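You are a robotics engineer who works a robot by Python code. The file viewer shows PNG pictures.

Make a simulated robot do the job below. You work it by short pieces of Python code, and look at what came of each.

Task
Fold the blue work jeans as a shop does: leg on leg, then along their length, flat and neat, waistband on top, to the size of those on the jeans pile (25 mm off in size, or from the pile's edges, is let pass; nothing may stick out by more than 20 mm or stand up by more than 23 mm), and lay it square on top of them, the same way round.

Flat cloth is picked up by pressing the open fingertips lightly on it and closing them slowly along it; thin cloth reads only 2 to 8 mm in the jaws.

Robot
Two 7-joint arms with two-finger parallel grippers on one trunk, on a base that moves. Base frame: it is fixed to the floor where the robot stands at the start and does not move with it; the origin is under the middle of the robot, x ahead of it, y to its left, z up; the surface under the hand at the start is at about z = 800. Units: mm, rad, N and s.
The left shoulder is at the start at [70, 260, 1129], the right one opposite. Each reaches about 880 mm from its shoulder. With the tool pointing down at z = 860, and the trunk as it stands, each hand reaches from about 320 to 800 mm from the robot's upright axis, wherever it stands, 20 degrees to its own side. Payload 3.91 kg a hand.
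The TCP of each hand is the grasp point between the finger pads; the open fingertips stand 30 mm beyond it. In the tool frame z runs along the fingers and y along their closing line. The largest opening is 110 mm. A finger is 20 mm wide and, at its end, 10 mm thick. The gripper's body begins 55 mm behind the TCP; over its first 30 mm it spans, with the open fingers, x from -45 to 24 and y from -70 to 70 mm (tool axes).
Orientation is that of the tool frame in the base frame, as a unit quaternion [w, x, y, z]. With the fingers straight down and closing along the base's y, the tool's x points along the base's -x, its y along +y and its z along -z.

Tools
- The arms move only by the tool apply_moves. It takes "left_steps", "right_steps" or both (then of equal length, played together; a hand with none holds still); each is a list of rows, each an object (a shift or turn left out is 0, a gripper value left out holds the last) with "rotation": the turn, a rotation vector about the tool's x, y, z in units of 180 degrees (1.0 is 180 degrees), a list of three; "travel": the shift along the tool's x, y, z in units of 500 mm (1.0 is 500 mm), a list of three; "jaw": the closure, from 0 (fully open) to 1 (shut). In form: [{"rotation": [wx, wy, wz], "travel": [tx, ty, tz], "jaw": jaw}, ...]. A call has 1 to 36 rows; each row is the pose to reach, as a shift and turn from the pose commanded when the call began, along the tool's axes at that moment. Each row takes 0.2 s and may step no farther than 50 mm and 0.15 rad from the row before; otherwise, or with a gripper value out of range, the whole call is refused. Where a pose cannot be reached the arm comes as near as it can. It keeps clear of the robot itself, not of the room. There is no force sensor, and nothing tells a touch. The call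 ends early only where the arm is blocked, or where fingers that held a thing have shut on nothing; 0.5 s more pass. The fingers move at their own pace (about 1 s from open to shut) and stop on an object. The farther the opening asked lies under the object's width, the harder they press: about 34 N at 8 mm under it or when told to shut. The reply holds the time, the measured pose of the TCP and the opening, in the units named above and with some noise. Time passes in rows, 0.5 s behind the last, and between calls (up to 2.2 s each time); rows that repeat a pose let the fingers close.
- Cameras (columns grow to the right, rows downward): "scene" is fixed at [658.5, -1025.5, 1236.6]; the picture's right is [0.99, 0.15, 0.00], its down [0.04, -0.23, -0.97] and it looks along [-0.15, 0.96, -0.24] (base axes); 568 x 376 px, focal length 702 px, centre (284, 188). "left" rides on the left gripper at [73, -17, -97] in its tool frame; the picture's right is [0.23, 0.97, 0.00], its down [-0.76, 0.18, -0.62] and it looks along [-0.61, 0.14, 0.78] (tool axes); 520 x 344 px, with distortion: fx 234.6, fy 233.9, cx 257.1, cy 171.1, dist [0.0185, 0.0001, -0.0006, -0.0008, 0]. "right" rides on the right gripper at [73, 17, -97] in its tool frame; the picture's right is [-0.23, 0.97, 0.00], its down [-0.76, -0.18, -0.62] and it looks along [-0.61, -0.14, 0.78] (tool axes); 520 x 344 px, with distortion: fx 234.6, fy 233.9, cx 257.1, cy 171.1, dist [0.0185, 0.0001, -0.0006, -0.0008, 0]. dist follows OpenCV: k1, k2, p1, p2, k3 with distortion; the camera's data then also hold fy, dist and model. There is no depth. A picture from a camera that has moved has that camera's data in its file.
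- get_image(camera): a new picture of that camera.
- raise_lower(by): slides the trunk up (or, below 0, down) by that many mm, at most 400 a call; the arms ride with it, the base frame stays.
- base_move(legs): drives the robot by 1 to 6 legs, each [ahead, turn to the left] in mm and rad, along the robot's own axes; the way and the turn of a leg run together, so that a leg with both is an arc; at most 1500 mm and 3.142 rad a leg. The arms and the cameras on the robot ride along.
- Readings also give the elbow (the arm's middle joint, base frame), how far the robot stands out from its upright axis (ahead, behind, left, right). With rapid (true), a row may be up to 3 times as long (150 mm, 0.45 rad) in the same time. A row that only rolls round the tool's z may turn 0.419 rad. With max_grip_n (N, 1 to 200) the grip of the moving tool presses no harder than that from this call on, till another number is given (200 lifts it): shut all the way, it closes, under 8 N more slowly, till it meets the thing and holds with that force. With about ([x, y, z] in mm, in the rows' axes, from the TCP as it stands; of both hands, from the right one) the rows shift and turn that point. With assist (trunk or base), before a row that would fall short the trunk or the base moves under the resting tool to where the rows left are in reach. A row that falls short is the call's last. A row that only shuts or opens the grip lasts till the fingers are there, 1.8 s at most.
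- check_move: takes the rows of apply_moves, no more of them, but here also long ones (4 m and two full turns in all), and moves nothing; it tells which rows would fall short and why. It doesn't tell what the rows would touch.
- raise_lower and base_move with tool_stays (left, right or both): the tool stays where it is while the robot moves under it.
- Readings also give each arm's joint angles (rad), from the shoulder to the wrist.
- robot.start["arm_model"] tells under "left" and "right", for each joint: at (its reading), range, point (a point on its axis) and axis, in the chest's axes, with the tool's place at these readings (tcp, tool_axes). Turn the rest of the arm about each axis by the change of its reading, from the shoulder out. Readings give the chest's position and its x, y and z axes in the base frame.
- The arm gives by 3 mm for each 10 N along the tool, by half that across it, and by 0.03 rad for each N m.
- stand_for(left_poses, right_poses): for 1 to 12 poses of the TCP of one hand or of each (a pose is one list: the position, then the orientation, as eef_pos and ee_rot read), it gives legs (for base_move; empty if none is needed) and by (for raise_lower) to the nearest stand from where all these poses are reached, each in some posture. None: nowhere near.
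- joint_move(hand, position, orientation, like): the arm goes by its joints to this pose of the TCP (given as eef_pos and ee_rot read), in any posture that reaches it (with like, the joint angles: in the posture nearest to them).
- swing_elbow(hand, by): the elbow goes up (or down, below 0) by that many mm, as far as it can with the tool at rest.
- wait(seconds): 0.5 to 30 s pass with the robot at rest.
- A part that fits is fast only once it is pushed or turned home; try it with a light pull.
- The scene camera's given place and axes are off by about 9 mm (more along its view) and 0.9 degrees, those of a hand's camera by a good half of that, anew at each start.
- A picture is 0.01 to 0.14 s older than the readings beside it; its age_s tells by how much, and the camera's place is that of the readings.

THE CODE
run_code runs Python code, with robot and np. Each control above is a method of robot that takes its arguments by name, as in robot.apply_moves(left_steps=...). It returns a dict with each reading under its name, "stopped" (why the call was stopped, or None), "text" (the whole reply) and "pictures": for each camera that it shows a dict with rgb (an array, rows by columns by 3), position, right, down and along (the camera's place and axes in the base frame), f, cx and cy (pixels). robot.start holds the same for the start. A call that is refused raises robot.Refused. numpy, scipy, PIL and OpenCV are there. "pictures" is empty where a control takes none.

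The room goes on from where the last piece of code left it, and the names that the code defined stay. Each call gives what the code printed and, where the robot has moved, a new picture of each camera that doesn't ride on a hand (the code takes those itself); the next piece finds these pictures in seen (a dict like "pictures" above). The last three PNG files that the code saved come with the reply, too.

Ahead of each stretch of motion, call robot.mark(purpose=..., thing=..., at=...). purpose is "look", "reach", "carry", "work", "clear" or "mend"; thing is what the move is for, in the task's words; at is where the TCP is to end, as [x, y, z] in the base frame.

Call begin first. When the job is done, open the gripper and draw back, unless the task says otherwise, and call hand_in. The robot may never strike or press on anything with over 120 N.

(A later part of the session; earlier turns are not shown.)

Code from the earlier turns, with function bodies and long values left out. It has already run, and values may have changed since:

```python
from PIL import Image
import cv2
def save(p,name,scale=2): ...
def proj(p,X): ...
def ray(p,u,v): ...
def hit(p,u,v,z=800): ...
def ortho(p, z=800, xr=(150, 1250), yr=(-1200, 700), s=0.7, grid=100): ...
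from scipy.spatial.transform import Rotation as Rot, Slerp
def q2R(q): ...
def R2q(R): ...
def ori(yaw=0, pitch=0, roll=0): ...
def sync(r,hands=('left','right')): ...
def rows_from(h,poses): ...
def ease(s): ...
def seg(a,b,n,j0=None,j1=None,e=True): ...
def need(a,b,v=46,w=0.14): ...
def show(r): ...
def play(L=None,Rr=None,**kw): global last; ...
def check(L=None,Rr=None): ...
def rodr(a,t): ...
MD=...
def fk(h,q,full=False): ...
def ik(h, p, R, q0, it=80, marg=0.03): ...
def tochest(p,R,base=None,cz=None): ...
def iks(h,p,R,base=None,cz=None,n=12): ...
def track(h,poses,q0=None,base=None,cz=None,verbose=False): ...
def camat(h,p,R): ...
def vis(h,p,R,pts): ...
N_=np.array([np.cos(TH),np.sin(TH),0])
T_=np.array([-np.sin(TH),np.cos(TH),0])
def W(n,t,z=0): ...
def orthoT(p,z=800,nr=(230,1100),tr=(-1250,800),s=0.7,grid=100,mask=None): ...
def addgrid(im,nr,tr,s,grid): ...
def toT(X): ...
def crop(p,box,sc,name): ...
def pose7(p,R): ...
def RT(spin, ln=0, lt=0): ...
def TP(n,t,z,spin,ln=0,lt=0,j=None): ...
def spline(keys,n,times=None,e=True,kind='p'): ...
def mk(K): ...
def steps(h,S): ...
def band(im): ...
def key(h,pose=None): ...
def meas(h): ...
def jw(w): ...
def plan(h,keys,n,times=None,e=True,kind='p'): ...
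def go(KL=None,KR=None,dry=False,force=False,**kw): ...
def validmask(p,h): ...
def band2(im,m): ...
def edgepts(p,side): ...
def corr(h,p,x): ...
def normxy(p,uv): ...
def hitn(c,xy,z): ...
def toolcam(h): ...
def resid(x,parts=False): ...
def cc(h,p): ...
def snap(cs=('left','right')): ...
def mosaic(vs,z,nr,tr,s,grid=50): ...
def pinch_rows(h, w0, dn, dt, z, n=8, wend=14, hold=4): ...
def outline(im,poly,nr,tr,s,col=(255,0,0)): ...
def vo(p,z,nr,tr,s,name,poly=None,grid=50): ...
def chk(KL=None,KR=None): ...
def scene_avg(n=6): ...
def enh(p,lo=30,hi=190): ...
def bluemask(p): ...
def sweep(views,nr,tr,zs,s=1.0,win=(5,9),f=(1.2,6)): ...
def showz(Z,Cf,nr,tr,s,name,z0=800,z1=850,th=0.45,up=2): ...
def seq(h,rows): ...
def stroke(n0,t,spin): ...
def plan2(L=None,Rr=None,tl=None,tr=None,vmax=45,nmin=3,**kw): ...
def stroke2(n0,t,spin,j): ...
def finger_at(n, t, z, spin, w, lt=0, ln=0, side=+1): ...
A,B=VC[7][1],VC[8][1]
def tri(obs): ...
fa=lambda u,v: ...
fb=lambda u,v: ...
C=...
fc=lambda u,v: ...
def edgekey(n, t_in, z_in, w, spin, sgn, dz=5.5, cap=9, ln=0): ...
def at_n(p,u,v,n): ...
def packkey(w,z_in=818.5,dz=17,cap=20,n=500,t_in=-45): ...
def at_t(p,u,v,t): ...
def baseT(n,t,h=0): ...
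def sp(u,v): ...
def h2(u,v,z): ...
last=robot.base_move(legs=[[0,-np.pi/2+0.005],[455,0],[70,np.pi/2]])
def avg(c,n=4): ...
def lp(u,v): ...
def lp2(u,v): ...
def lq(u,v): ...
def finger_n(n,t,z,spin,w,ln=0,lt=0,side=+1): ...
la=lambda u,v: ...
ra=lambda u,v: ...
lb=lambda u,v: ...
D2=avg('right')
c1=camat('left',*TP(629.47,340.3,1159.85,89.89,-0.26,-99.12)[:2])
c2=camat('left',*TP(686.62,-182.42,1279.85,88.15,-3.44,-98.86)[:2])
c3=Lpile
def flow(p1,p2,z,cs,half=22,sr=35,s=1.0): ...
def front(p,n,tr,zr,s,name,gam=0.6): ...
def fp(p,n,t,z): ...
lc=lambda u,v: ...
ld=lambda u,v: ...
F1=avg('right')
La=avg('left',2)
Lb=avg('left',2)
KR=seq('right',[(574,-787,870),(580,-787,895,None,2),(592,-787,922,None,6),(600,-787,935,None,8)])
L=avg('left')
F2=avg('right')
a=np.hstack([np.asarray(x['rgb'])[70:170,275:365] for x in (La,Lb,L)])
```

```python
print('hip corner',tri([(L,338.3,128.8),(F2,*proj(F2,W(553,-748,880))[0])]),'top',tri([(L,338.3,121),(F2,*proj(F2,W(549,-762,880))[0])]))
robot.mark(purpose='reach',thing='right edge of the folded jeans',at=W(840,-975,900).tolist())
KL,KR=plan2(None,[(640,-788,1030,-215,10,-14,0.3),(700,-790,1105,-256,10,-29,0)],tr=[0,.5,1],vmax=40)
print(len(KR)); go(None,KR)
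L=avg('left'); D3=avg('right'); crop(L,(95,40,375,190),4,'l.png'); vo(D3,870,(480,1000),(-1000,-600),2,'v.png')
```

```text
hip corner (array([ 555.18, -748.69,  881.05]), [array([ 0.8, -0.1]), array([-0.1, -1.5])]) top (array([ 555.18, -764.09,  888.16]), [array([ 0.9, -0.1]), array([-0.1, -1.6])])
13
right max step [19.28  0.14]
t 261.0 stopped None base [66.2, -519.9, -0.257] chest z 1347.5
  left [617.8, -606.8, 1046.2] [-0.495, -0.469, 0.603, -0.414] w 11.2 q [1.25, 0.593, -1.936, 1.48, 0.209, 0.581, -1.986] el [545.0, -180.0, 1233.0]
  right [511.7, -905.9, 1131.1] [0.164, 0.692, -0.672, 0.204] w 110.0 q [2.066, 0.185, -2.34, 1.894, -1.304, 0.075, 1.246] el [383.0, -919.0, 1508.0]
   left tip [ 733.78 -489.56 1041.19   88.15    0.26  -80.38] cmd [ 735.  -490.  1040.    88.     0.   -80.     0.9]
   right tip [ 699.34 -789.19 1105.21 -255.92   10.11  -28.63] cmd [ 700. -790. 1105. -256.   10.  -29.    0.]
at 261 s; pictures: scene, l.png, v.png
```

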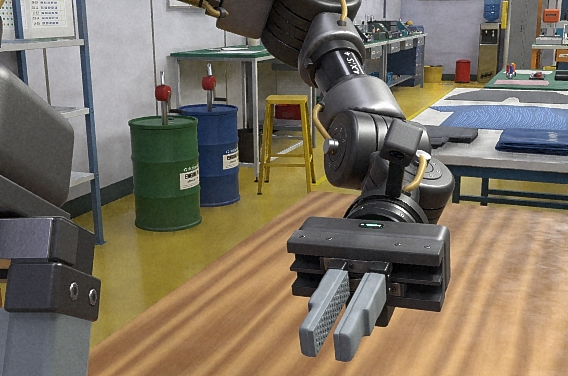

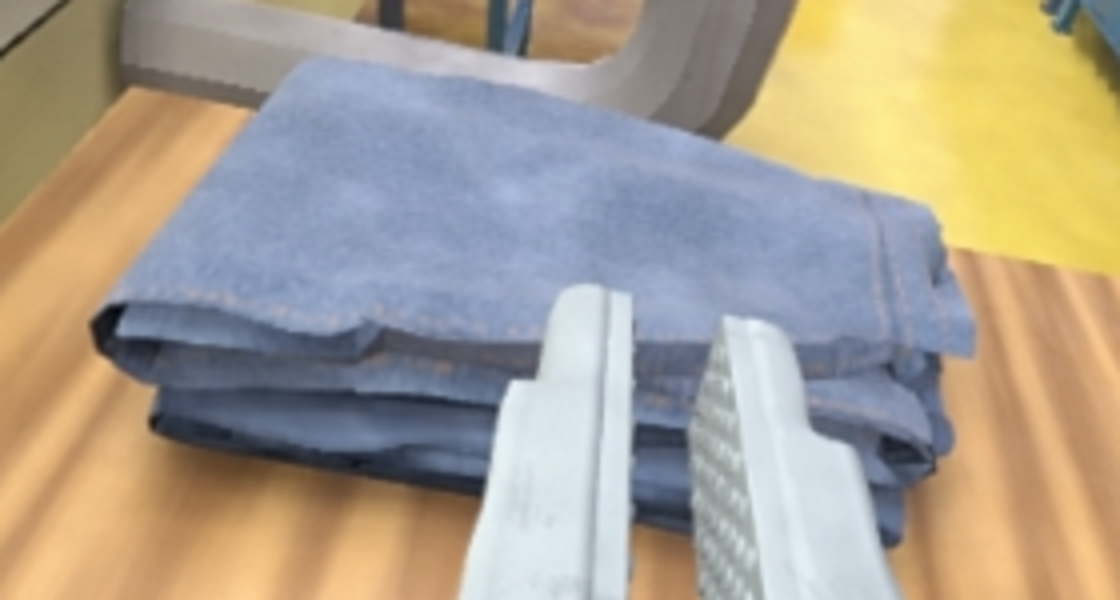

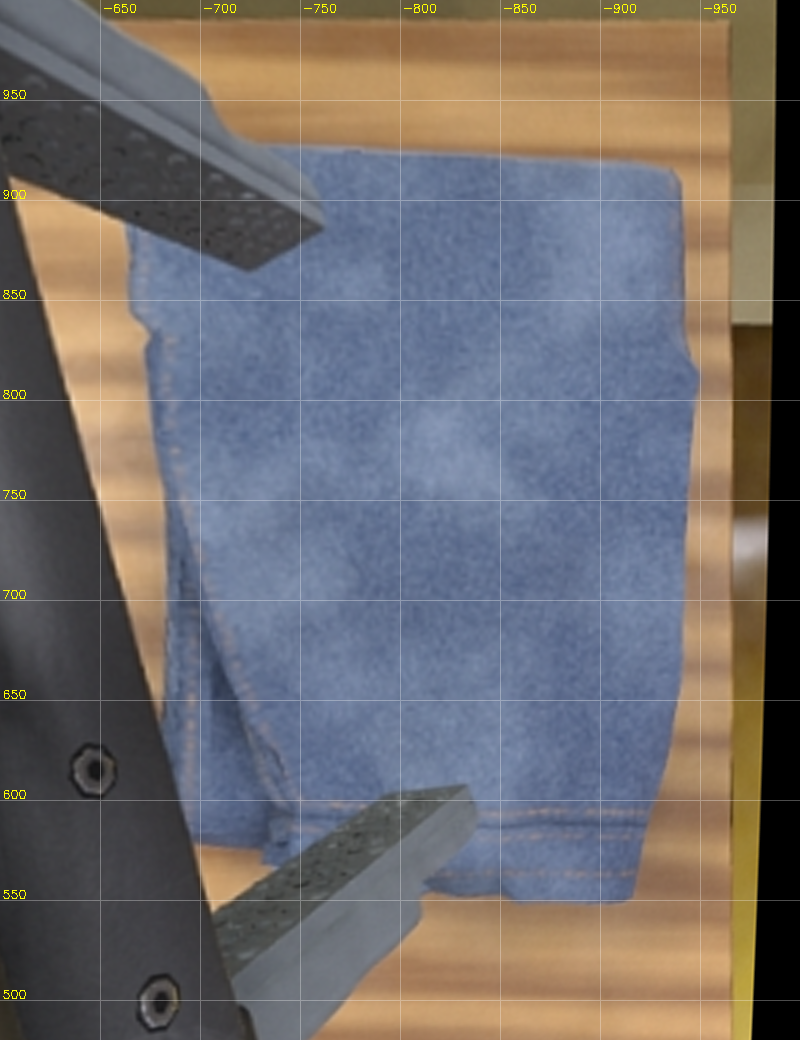

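```python
print('inner bend',tri([(c1,450/2,196/2),(c2,436/2,286/2),(c3,495/2,104/2)]))
print('outer bend',tri([(c2,445/2,328/2),(c3,530/2,163/2)]))
print('pipe end',tri([(L,95+122/4,40+0/4),(D2,170/2,25/2)]))
for z in (700,750,800): print(z,np.round(toT(hit(D2,185/2,28/2,z))),np.round(toT(hit(D2,340/2,3/2,z))),np.round(toT(hit(L,95+125/4,40+80/4,z))),np.round(toT(hit(L,95+690/4,40+138/4,z))))
for ln in (0,8):
  for lt in (0,-10):
    K=plan('right',[(800,-900,1020,-268,ln,-20,0.1),(855,-975,900,-270,ln,lt,0.2),(855,-975,850,-270,ln,lt,0.2)],14)
    q,w=track('right',mk(K)); pp,Rt,pts,axs=fk('right',q,True); b=last['robot x, y, heading']
    Xw=Rot.from_euler('z',b[2]).apply(pts)+[b[0],b[1],last['chest position'][2]]
    print(ln,lt,round(w,1),np.round([toT(x) for x in Xw[[3,5]]]).tolist(),chk(None,K))
```

```text
inner bend (array([  725.57, -1210.84,   807.59]), [array([-1.5,  0.5]), array([-1.7,  0.6]), array([ 5.8, -2.2])])
outer bend (array([  681.35, -1027.2 ,   796.09]), [array([-0.2, -0.8]), array([0.3, 1.4])])
pipe end (array([ 1070.57, -1089.33,   799.28]), [array([7. , 5.6]), array([-14. ,  -1.4])])
700 [ 1114. -1143.   700.] [  937. -1140.   700.] [ 1146. -1189.   700.] [  655. -1301.   700.]
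750 [ 1072. -1111.   750.] [  914. -1108.   750.] [ 1100. -1094.   750.] [  666. -1193.   750.]
800 [ 1031. -1079.   800.] [  891. -1076.   800.] [ 1053. -1000.   800.] [  677. -1085.   800.]
0 0 59.4 [[581.0, -881.0, 1250.0], [817.0, -959.0, 1082.0]] right hand would fall short: row 8, 9, 10, 11, 12, 13, 14 (row 8: joint 3 at its end (1 is at the shoulder); short by 32.0 mm and 0.07 rad; the last pose is in reach with the trunk moved by -100.0 mm; with assist the robot looks f
0 -10 57.1 [[583.0, -831.0, 1214.0], [822.0, -926.0, 1077.0]] right hand would fall short: row 8, 9, 10, 11, 12, 13, 14 (row 8: joint 3 at its end (1 is at the shoulder); short by 29.0 mm and 0.035 rad; the last pose is in reach with the trunk moved by -50.0 mm; with assist the robot looks f
8 0 13.2 [[575.0, -876.0, 1226.0], [816.0, -971.0, 1070.0]] right hand would fall short: row 11, 12, 13, 14 (row 11: joint 3 at its end (1 is at the shoulder); short by 12.0 mm and 0.0 rad; another posture of the arm reaches the last pose; with assist the robot looks for a place from which
8 -10 6.2 [[580.0, -846.0, 1216.0], [820.0, -936.0, 1066.0]] every row is in reach
at 261 s; pictures: scene
```

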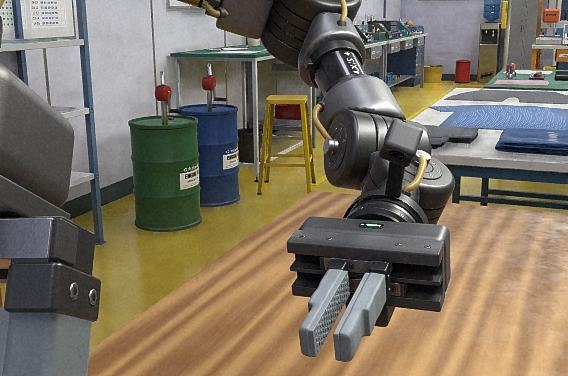

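```python
robot.mark(purpose='reach',thing='seat edge of the folded jeans',at=W(755,-972,868).tolist())
K=plan('right',[(735,-875,1050,-264,6,-28,0.05),(755,-965,930,-272,1,-8,0.09),(755,-974,880,-272,0,-2,0.09),(755,-974,836,-272,0,0,0.09)],20)
print(chk(None,K))
KL,KR=plan2(None,[(735,-870,1055,-264,6,-28,0.05)],vmax=35,nmin=4)
go(None,KR); D4=avg('right')
vo(D4,862,(480,1000),(-1000,-600),2,'v.png')
nr,tr=(500,945),(-970,-640)
Z,Cf,_=sweep([D3,D4],nr,tr,np.arange(845,910,1.5),win=(8,6),f=(1.2,6)); showz(Z,Cf,nr,tr,1.0,'z.png',850,910,0.4)
Z2,Cf2,_=sweep([D3,L],nr,tr,np.arange(850,915,1.5),win=(12,12),f=(2,12)); showz(Z2,Cf2,nr,tr,1.0,'z2.png',850,910,0.4)
```

```text
every row is in reach
right max step [31.06  0.04]
t 262.9 stopped None base [66.2, -519.9, -0.257] chest z 1347.9
  left [617.6, -607.0, 1046.3] [-0.496, -0.469, 0.603, -0.413] w 11.2 q [1.25, 0.593, -1.936, 1.48, 0.209, 0.583, -1.986] el [545.0, -180.0, 1233.0]
  right [531.8, -991.6, 1081.2] [-0.165, -0.648, 0.721, -0.182] w 106.0 q [1.953, 0.304, -2.454, 1.655, -1.215, 0.04, 1.082] el [379.0, -966.0, 1463.0]
   left tip [ 733.57 -489.8  1041.29   88.15    0.08  -80.39] cmd [ 735.  -490.  1040.    88.     0.   -80.     0.9]
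   right tip [ 735.33 -868.24 1054.82 -263.7     5.99  -27.8 ] cmd [ 735.   -870.   1055.   -264.      6.    -28.      0.05]
at 263 s; pictures: scene, v.png, z.png, z2.png
```

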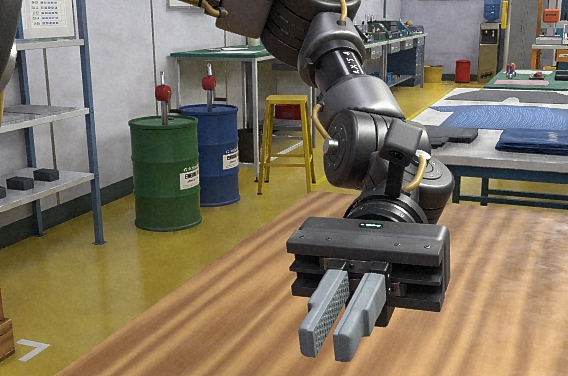

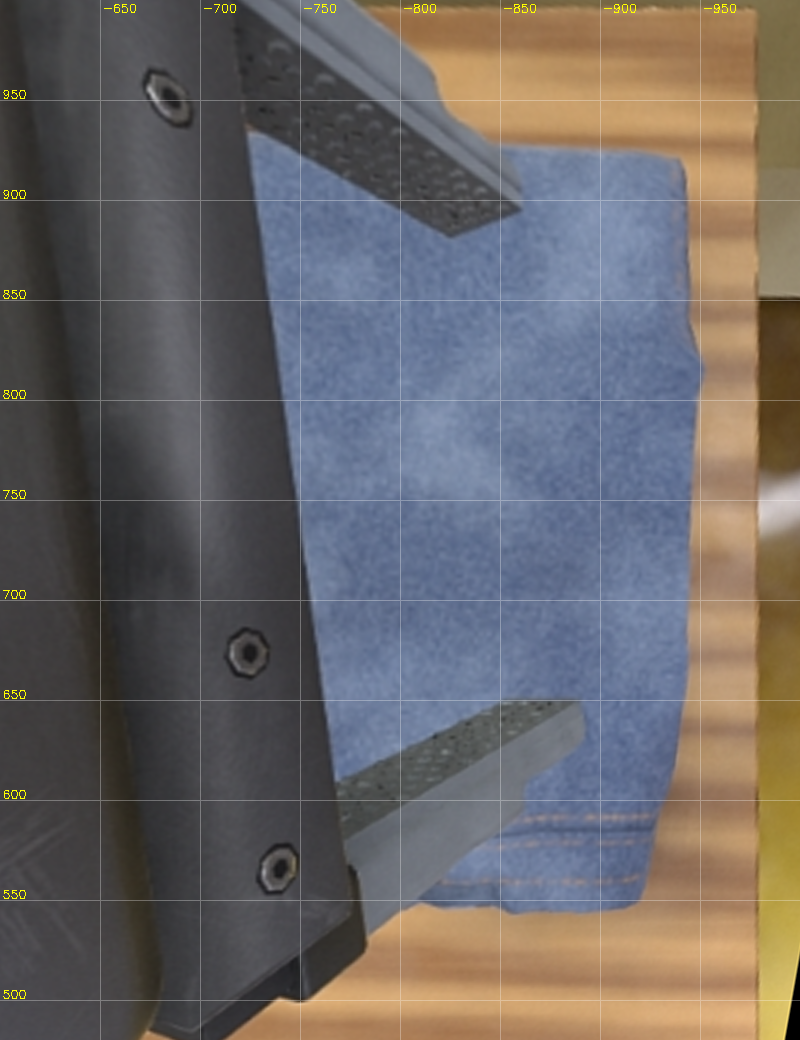

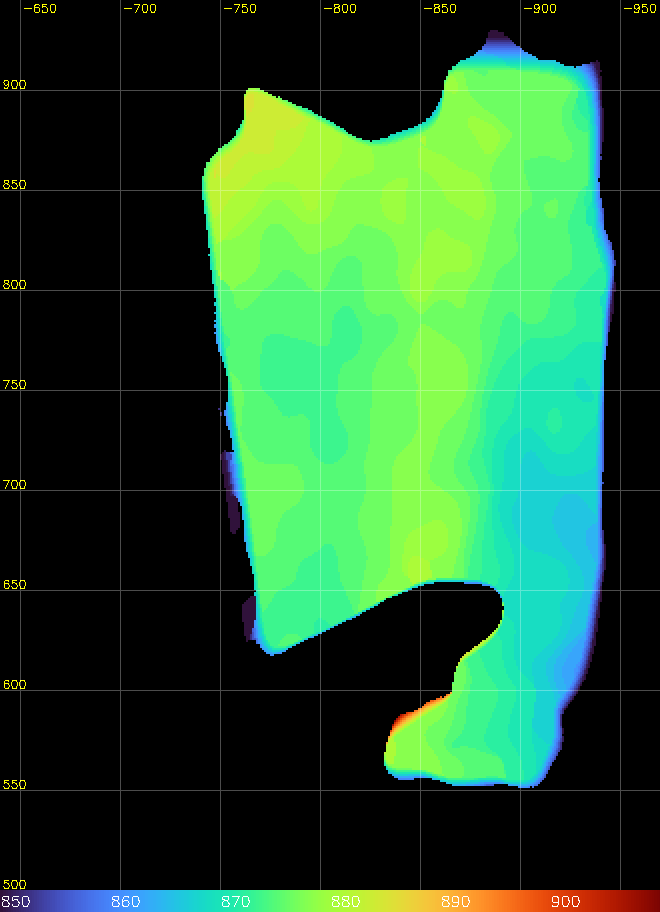

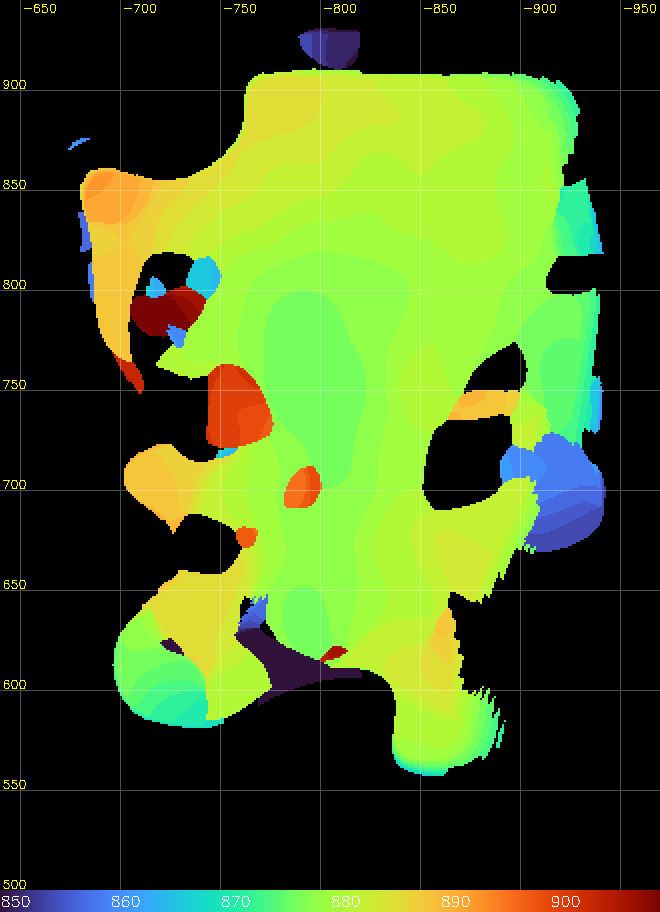

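```python
KL,KR=plan2(None,[(752,-955,950,-271,2,-10,0.09),(755,-971,885,-272,0,-2,0.09),(755,-971,838,-272,0,0,0.09)],tr=[0,.52,.82,1],vmax=36)
print(len(KR)); go(None,KR)
G1=avg('right',6); save(G1,'r.png'); print(toT(G1['position']))
vo(G1,860,(560,960),(-1000,-800),3,'v.png',grid=25)
```

```text
9
right max step [35.32  0.09]
t 265.3 stopped None base [66.2, -519.9, -0.257] chest z 1348.0
  left [617.8, -606.9, 1046.3] [-0.495, -0.469, 0.603, -0.414] w 11.2 q [1.25, 0.593, -1.936, 1.48, 0.211, 0.583, -1.986] el [545.0, -180.0, 1233.0]
  right [529.7, -1108.3, 867.7] [0.0, -0.614, 0.79, 0.0] w 101.2 q [1.353, 0.552, -2.171, 0.798, -0.901, 0.325, 0.41] el [334.0, -1039.0, 1258.0]
   left tip [ 733.81 -489.66 1041.29   88.15    0.26  -80.38] cmd [ 735.  -490.  1040.    88.     0.   -80.     0.9]
   right tip [ 755.33 -968.7   837.7  -271.89   -0.      0.  ] cmd [ 755.   -971.    838.   -272.     -0.      0.      0.09]
[  734.47 -1044.79   972.45]
at 265 s; pictures: scene, r.png, v.png
```

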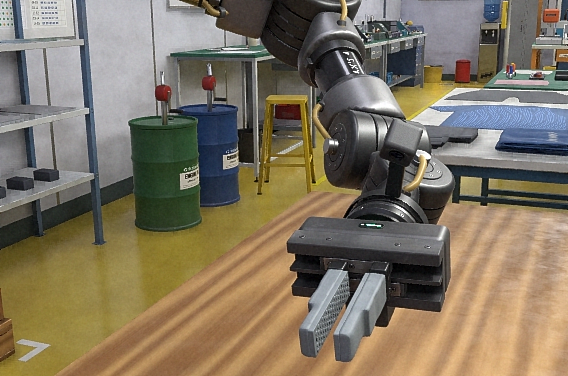

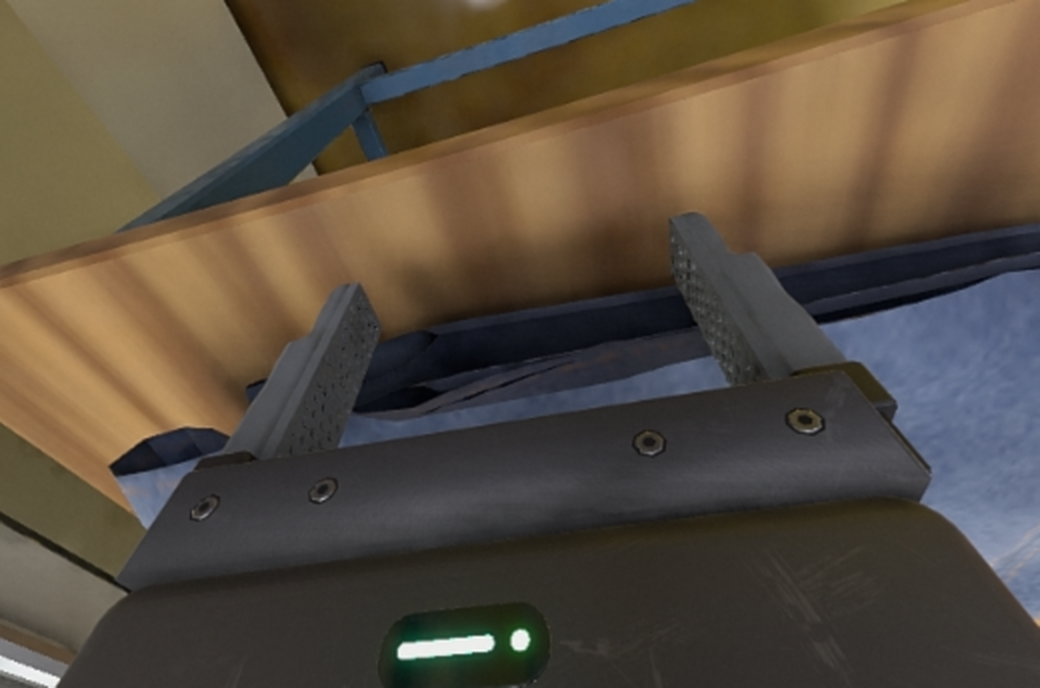

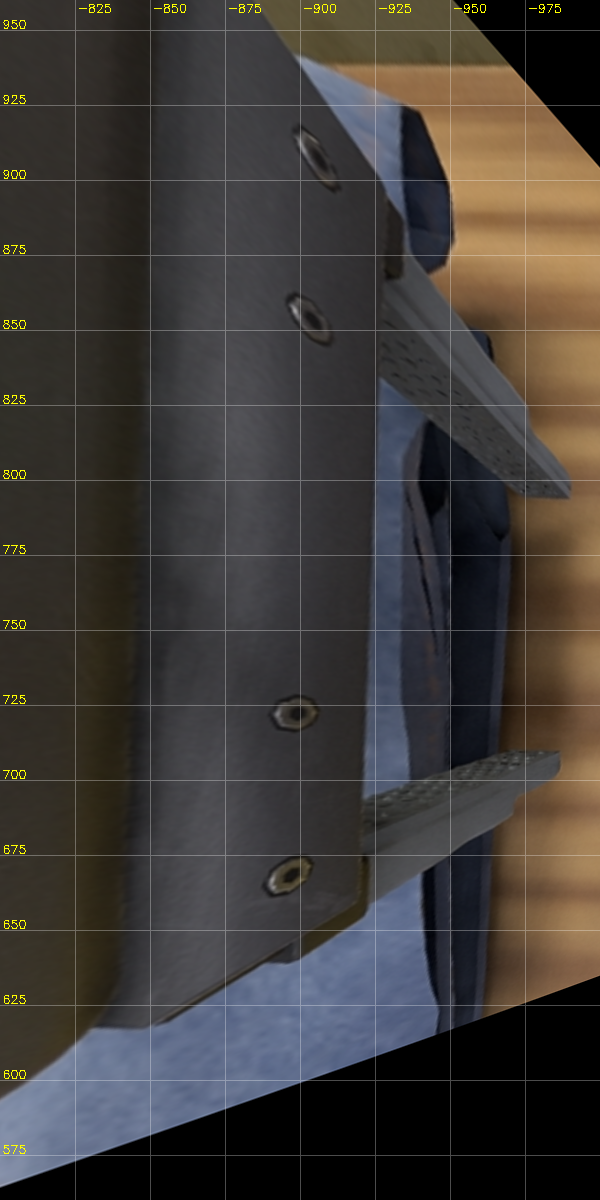

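```python
robot.mark(purpose='work',thing='seat edge of the folded jeans',at=W(755,-941,870).tolist())
La=avg('left')
KR=seq('right',[(755,t,z) for t,z in ((-963,838.5),(-957,839),(-952,839.5),(-947,840),(-943.5,840),(-941,840))])
go(None,KR)
L=avg('left'); G2=avg('right',6); save(G2,'r.png')
a=np.vstack([np.asarray(La['rgb'])[35:180,105:370],np.asarray(L['rgb'])[35:180,105:370]]); Image.fromarray(a).resize((1060,1160),Image.BICUBIC).save('l.png')
for o in flow(La,L,880,[(880,-730),(820,-730),(780,-820),(630,-830),(620,-780),(880,-850)],sr=25): print(o)
```

```text
right max step [8.02 0.  ]
t 267.9 stopped None base [66.2, -519.9, -0.257] chest z 1347.9
  left [617.7, -607.0, 1046.3] [-0.495, -0.469, 0.603, -0.414] w 11.2 q [1.25, 0.593, -1.936, 1.48, 0.211, 0.583, -1.986] el [545.0, -180.0, 1233.0]
  right [536.4, -1079.7, 870.2] [-0.001, -0.614, 0.79, 0.0] w 100.4 q [1.365, 0.546, -2.131, 0.885, -0.927, 0.251, 0.469] el [337.0, -1037.0, 1263.0]
   left tip [ 733.73 -489.78 1041.29   88.15    0.26  -80.38] cmd [ 735.  -490.  1040.    88.     0.   -80.     0.9]
   right tip [ 755.7  -939.38  840.2  -271.89   -0.07   -0.09] cmd [ 755.   -941.    840.   -272.     -0.      0.      0.09]
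((880, -730), np.float64(0.0), np.float64(1.0), 0.86)
((820, -730), np.float64(0.0), np.float64(0.0), 0.9)
((780, -820), np.float64(0.0), np.float64(2.0), 0.86)
((630, -830), np.float64(0.0), np.float64(1.0), 0.84)
((620, -780), np.float64(0.0), np.float64(0.0), 0.8)
((880, -850), np.float64(1.0), np.float64(0.0), 0.75)
at 268 s; pictures: scene, r.png, l.png
```

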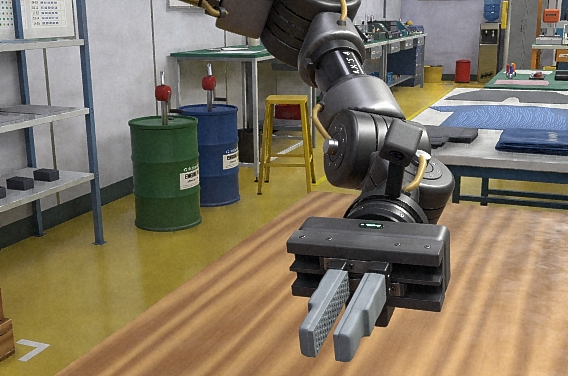

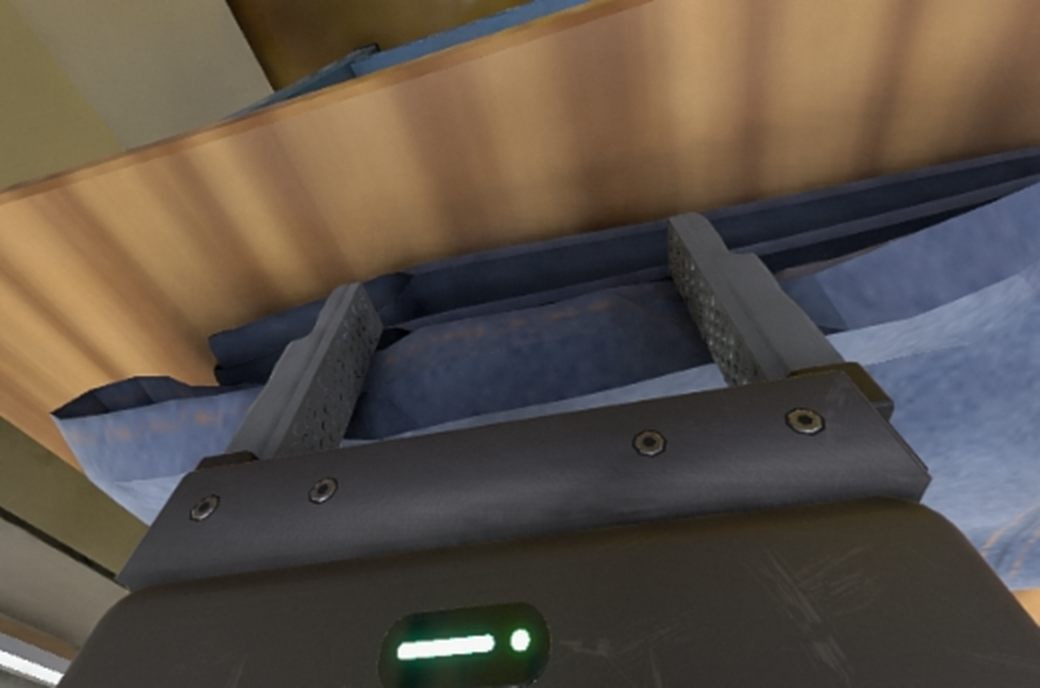

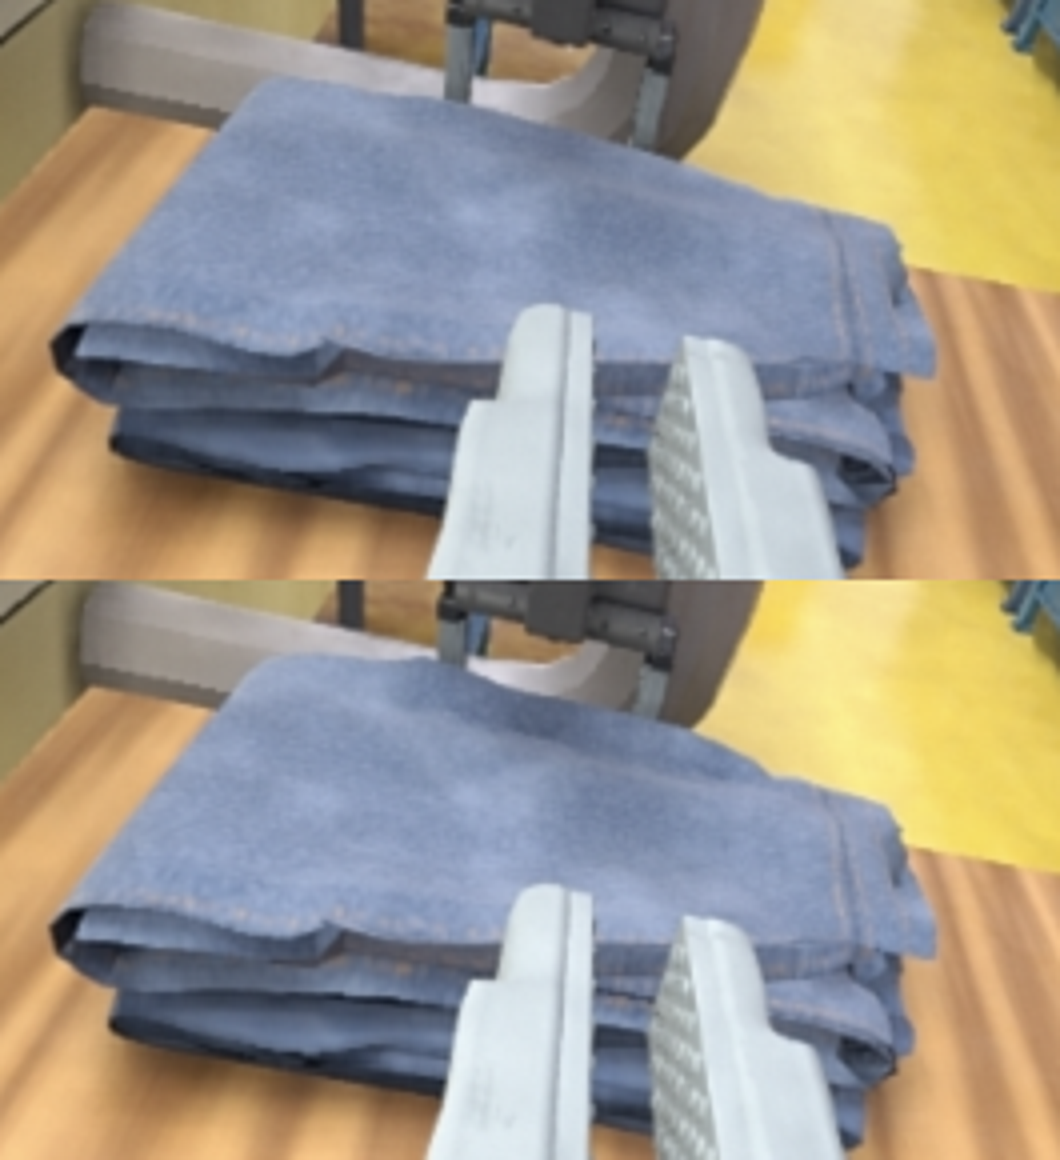

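```python
def sil(p,us,v0=20,v1=120,t=-915):
    m=bluemask(p); out=[]
    for u in us:
        col=m[v0:v1,u]>0; vs=np.where(col[:-3]&col[1:-2]&col[2:-1]&col[3:])[0]
        if len(vs): X=at_t(p,u,v0+vs[0]-0.5,t); out.append((int(X[0]),int(X[2])))
    return out
print('pushed',sil(L,range(175,320,12))); print('before',sil(La,range(175,320,12)))
Lp_=L
KR=seq('right',[(755,t,z) for t,z in ((-945,840),(-952,840),(-962,841),(-972,843))])
go(None,KR)
L=avg('left'); G3=avg('right',6); save(G3,'r.png'); print('after',sil(L,range(175,320,12)))
a=np.vstack([np.asarray(x['rgb'])[35:110,145:350] for x in (La,Lp_,L)]); Image.fromarray(a).resize((1025,1125),Image.BICUBIC).save('l.png')
```

```text
pushed [(903, 877), (877, 885), (851, 889), (825, 896), (801, 922), (771, 888), (744, 887), (716, 888), (688, 887), (657, 879), (625, 868), (593, 864), (562, 863)]
before [(903, 877), (877, 881), (851, 882), (825, 885), (798, 884), (771, 883), (743, 882), (715, 879), (685, 875), (655, 869), (624, 865), (594, 864), (562, 862)]
right max step [10.2  0. ]
t 269.3 stopped None base [66.2, -519.9, -0.257] chest z 1348.0
  left [617.7, -606.9, 1046.3] [-0.495, -0.469, 0.603, -0.414] w 11.2 q [1.25, 0.593, -1.936, 1.48, 0.211, 0.583, -1.986] el [545.0, -180.0, 1233.0]
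  right [528.6, -1110.4, 873.6] [-0.001, -0.614, 0.79, 0.0] w 100.4 q [1.363, 0.564, -2.154, 0.813, -0.92, 0.309, 0.401] el [332.0, -1042.0, 1262.0]
   left tip [ 733.71 -489.68 1041.29   88.15    0.26  -80.38] cmd [ 735.  -490.  1040.    88.     0.   -80.     0.9]
   right tip [ 754.67 -971.03  843.6  -271.89   -0.07   -0.09] cmd [ 755.   -972.    843.   -272.     -0.      0.      0.09]
after [(903, 878), (877, 881), (851, 882), (825, 886), (798, 884), (771, 883), (743, 882), (715, 879), (685, 875), (655, 869), (624, 866), (593, 864), (562, 863)]
at 269 s; pictures: scene, r.png, l.png
```

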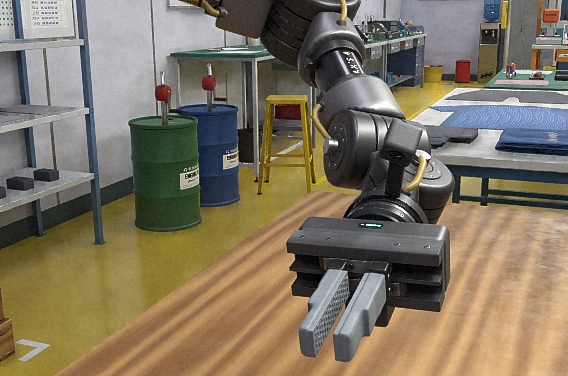

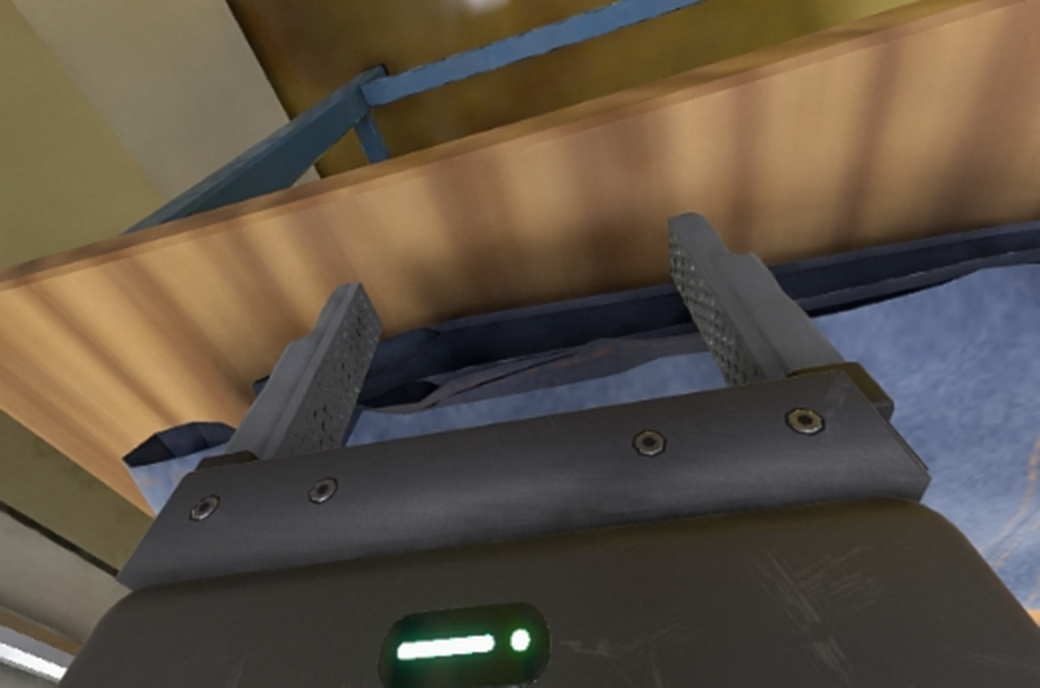

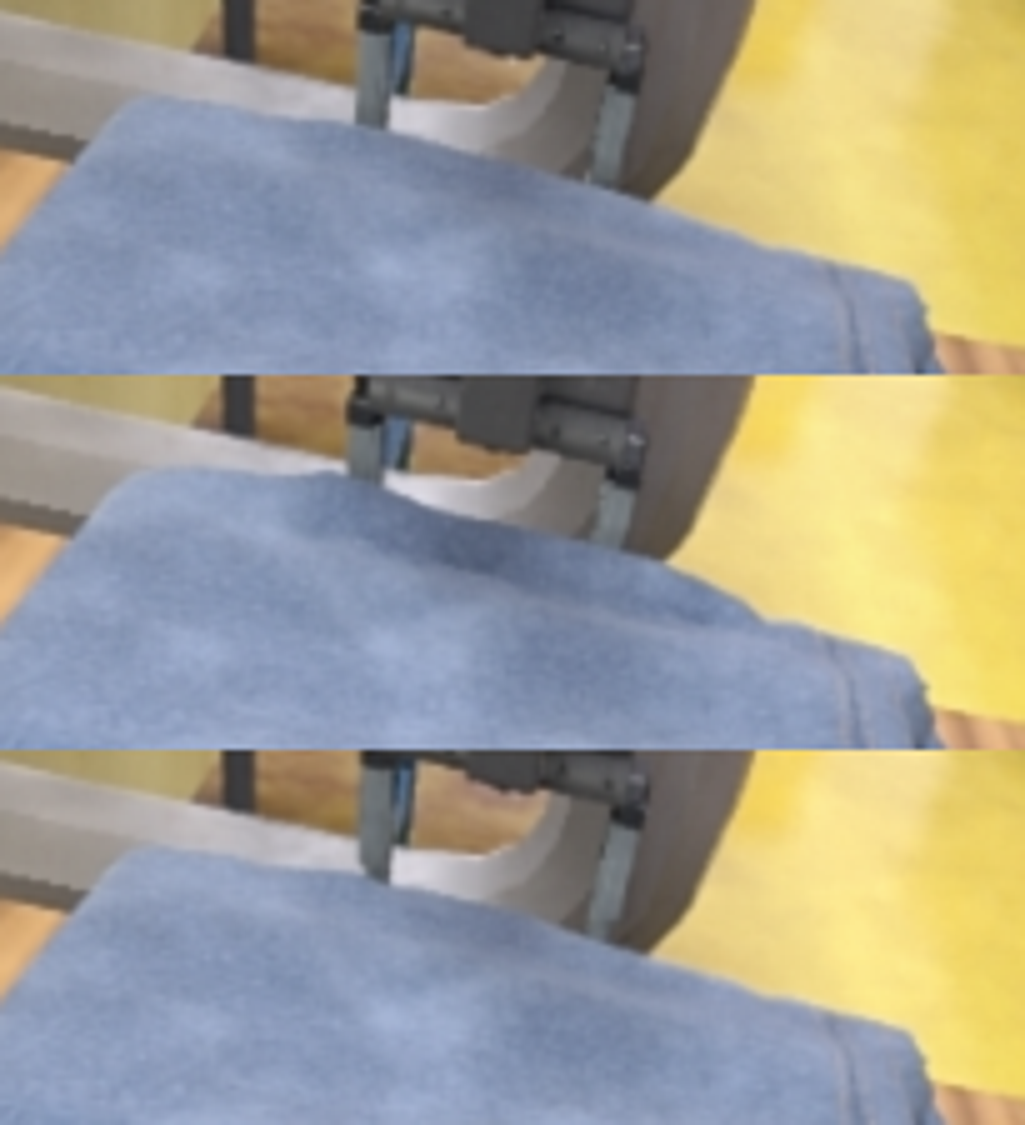

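```python
G3=avg('right',16)
def side(p,t,nr,zr,s,gam=0.55,top=140.):
    H=int((zr[1]-zr[0])*s); Wd=int((nr[1]-nr[0])*s)
    zs=zr[1]-(np.arange(H)+.5)/s; ns=nr[0]+(np.arange(Wd)+.5)/s
    X=t*T_+ns[None,:,None]*N_+zs[:,None,None]*np.array([0,0,1.])
    uv,zz=proj(p,X); uv=np.clip(uv,-1000,2000).astype(np.float32)
    im=cv2.remap(np.asarray(p['rgb']).astype(np.uint8),uv[...,0],uv[...,1],cv2.INTER_CUBIC)
    im=np.clip((im/top)**gam*255,0,255).astype(np.uint8).copy()
    for z in range(int(zr[0]//10*10)+10,zr[1],10):
        y=int((zr[1]-z)*s); cv2.line(im,(0,y),(14,y),(255,255,0),1); cv2.putText(im,str(z),(16,y+4),0,0.45,(255,255,0),1)
    for n in range(int(nr[0]//20*20)+20,nr[1],20):
        x=int((n-nr[0])*s); cv2.line(im,(x,0),(x,12),(255,255,0),1); cv2.putText(im,str(n),(x-14,26),0,0.4,(255,255,0),1)
    return im
Image.fromarray(np.vstack([side(G3,-930,(560,950),(780,895),4),side(G2,-930,(560,950),(780,895),4)])).save('s.png')
print(toT(G3['position']),toT(G2['position']),toT(C['position']),toT(A['position']),toT(B['position']))
```

```text
[  733.85 -1046.64   978.46] [  734.9  -1015.08   975.06] [ 640.26 -779.57 1231.58] [ 607.86 -238.49 1159.91] [ 669.19 -353.25 1249.81]
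at 269 s; pictures: s.png
```

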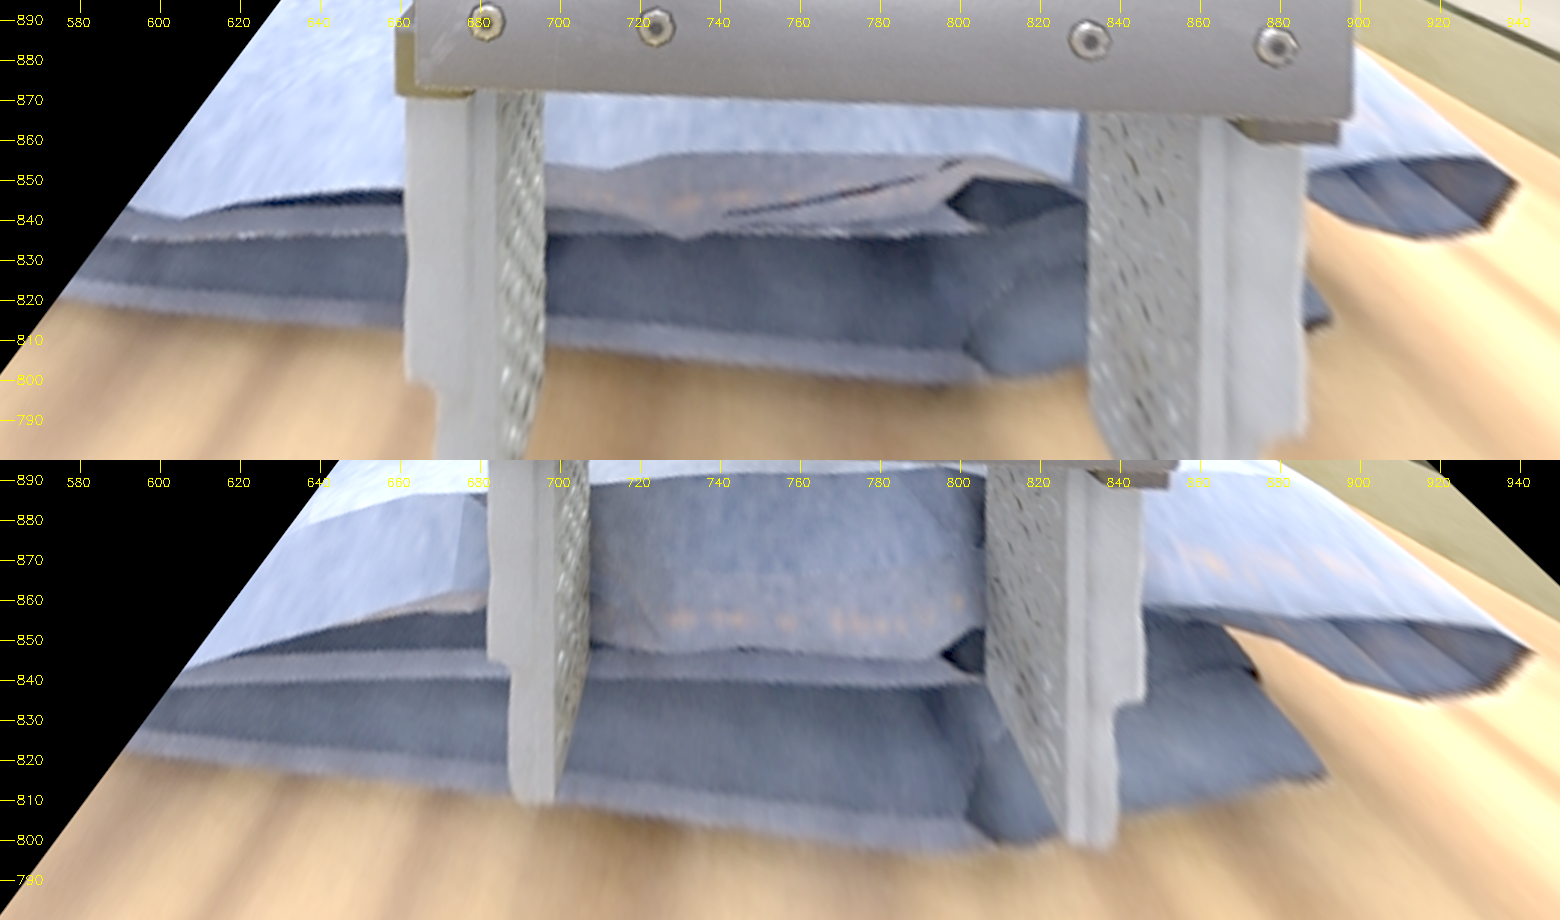

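```python
print(MD['left']['rg'].tolist(),last['left_joint angles'])
k0=np.array(key('left'))
for sp_ in (180,0):
  for ln in (0,8):
    for dz in (0,-60,-120):
        K=spline([k0+[0,0,dz,0,0,0,0],(725,-560,950,(88+sp_)/2,ln/2,-75,0.6),(722,-625,875,sp_,ln,-70,0.5),(722,-705,868,sp_,ln,-70,0.5)],20,e=False)
        q,w=track('left',mk(K),None,None,1348+dz); print(sp_,ln,dz,np.round(q,2),round(w,1))
for sp_ in (180,0):
    K=plan('left',[(725,-560,950,(88+sp_)/2,0,-75,0.6),(722,-625,875,sp_,0,-70,0.5),(722,-705,868,sp_,0,-70,0.5)],22); print(sp_,chk(K,None))
```

```text
[[-1.15192, 2.96706], [-0.40143, 2.56563], [-2.56563, 2.56563], [0.03491, 2.51327], [-1.46608, 1.46608], [-2.00713, 2.00713], [-3.00197, 3.00197]] [1.25, 0.593, -1.936, 1.48, 0.211, 0.583, -1.986]
180 0 0 [ 0.92 -0.08 -1.66  0.66 -0.2   0.58 -0.76] 0.0
180 0 -60 [ 1.01  0.04 -1.66  0.98 -0.2   0.4  -0.65] 0.0
180 0 -120 [ 1.11  0.11 -1.66  1.19 -0.21  0.3  -0.54] 0.0
180 8 0 [ 0.88 -0.01 -1.64  0.82 -0.11  0.4  -0.83] 0.0
180 8 -60 [ 0.98  0.08 -1.65  1.1  -0.12  0.24 -0.72] 0.0
180 8 -120 [ 1.08  0.14 -1.67  1.29 -0.14  0.13 -0.61] 0.0
0 0 0 [ 0.99 -0.2  -2.5   0.45  0.67  0.51 -2.97] 22.0
0 0 -60 [ 1.23 -0.13 -2.54  0.85  0.65  0.32 -2.97] 41.2
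0 0 -120 [ 1.41 -0.09 -2.54  1.11  0.62  0.2  -2.97] 42.9
0 8 0 [ 0.89 -0.24 -2.54  0.27  0.73  0.47 -2.97] 51.0
0 8 -60 [ 1.19 -0.15 -2.54  0.77  0.67  0.28 -2.97] 79.7
0 8 -120 [ 1.44 -0.11 -2.54  1.14  0.59  0.09 -2.97] 83.3
180 every row is in reach
0 left hand would fall short: row 13, 14, 15 (row 13: joint 3, 7 at its end (1 is at the shoulder); short by 4.0 mm and 0.035 rad; another posture of the arm reaches the last pose; with assist the robot looks for a place from which
at 269 s; pictures: scene
```

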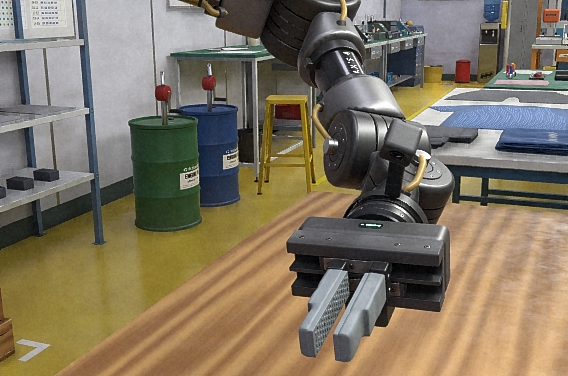

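```python
robot.mark(purpose='mend',thing='left edge of the folded jeans',at=W(730,-675,878).tolist())
pall=np.array([W(n,t,875) for n in np.linspace(535,935,14) for t in np.linspace(-650,-955,10)])
KL,KR=plan2([(732,-585,905,180,0,-70,0.45)],[(752,-968,930,-271,2,-6,0.3),(735,-880,1050,-266,6,-20,0.7),(715,-790,1115,-262,8,-29,0.97)],tr=[0,.3,.68,1],vmax=42)
print(len(KL)); go(KL,KR)
H1=avg('left',8); D5=avg('right'); save(H1,'l.png'); vo(D5,870,(480,1000),(-1000,-600),2,'v.png')
```

```text
15
left max step [14.01  0.14]
right max step [38.94  0.07]
t 272.8 stopped None base [66.2, -519.9, -0.257] chest z 1346.6
  left [594.3, -701.1, 916.5] [0.571, 0.814, -0.089, -0.063] w 59.2 q [0.983, 0.284, -1.632, 1.101, -0.236, 0.511, -0.731] el [516.0, -287.0, 1139.0]
  right [527.4, -909.3, 1141.6] [-0.166, -0.655, 0.709, -0.2] w 2.5 q [2.072, 0.171, -2.339, 1.792, -1.321, 0.145, 1.257] el [385.0, -913.0, 1509.0]
   left tip [ 730.92 -585.34  906.29  179.92   -0.17  -70.1 ] cmd [ 732.   -585.    905.    180.     -0.    -70.      0.45]
   right tip [ 714.37 -789.36 1115.66 -262.13    8.02  -29.05] cmd [ 715.   -790.   1115.   -262.      8.    -29.      0.97]
at 273 s; pictures: scene, l.png, v.png
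```

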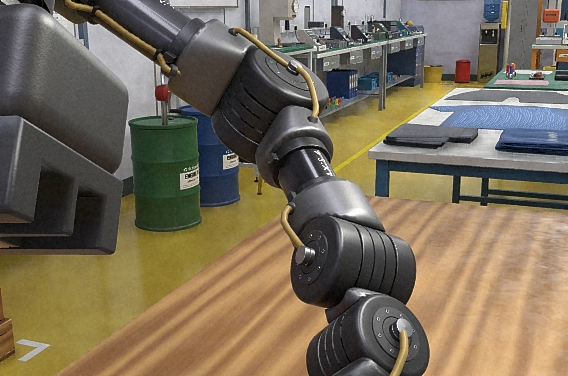

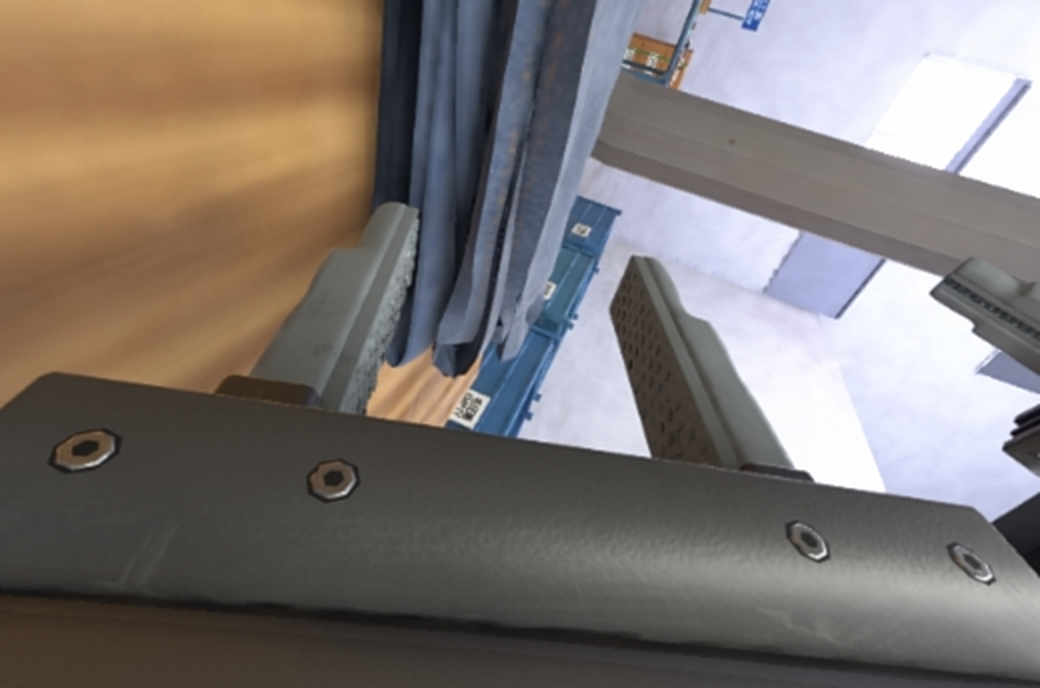

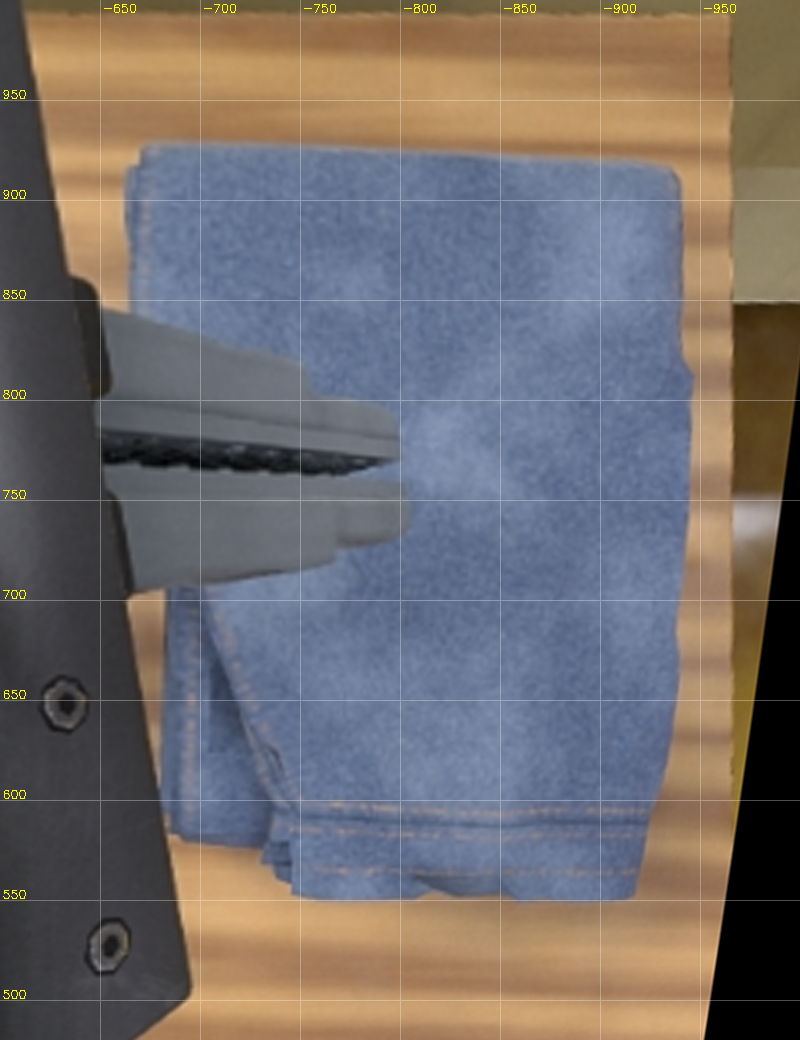

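```python
KL,_=plan2([(738,-645,879,180,0,-72,0.42)],None,vmax=25,nmin=4)
go(KL,None)
H2=avg('left',8); print(toT(H1['position']),toT(H2['position']))
Image.fromarray(np.vstack([side(H1,-680,(570,860),(790,915),5,0.65,200.),side(H2,-680,(570,860),(790,915),5,0.65,200.)])).save('s.png')
```

```text
left max step [20.14  0.01]
t 274.6 stopped None base [66.2, -519.9, -0.257] chest z 1346.6
  left [588.6, -760.8, 889.6] [0.585, 0.804, -0.086, -0.062] w 62.3 q [0.937, 0.072, -1.637, 0.791, -0.197, 0.618, -0.757] el [492.0, -364.0, 1120.0]
  right [527.5, -909.6, 1141.4] [-0.165, -0.656, 0.709, -0.199] w 2.5 q [2.07, 0.173, -2.339, 1.791, -1.321, 0.145, 1.255] el [384.0, -914.0, 1508.0]
   left tip [ 738.36 -645.2   880.37  180.19    0.31  -72.07] cmd [ 738.   -645.    879.    180.      0.    -72.      0.42]
   right tip [ 714.53 -789.55 1115.41 -262.05    8.01  -28.87] cmd [ 715.   -790.   1115.   -262.      8.    -29.      0.97]
[ 797.32 -466.34  931.06] [ 804.03 -525.22  901.44]
at 275 s; pictures: scene, s.png
```

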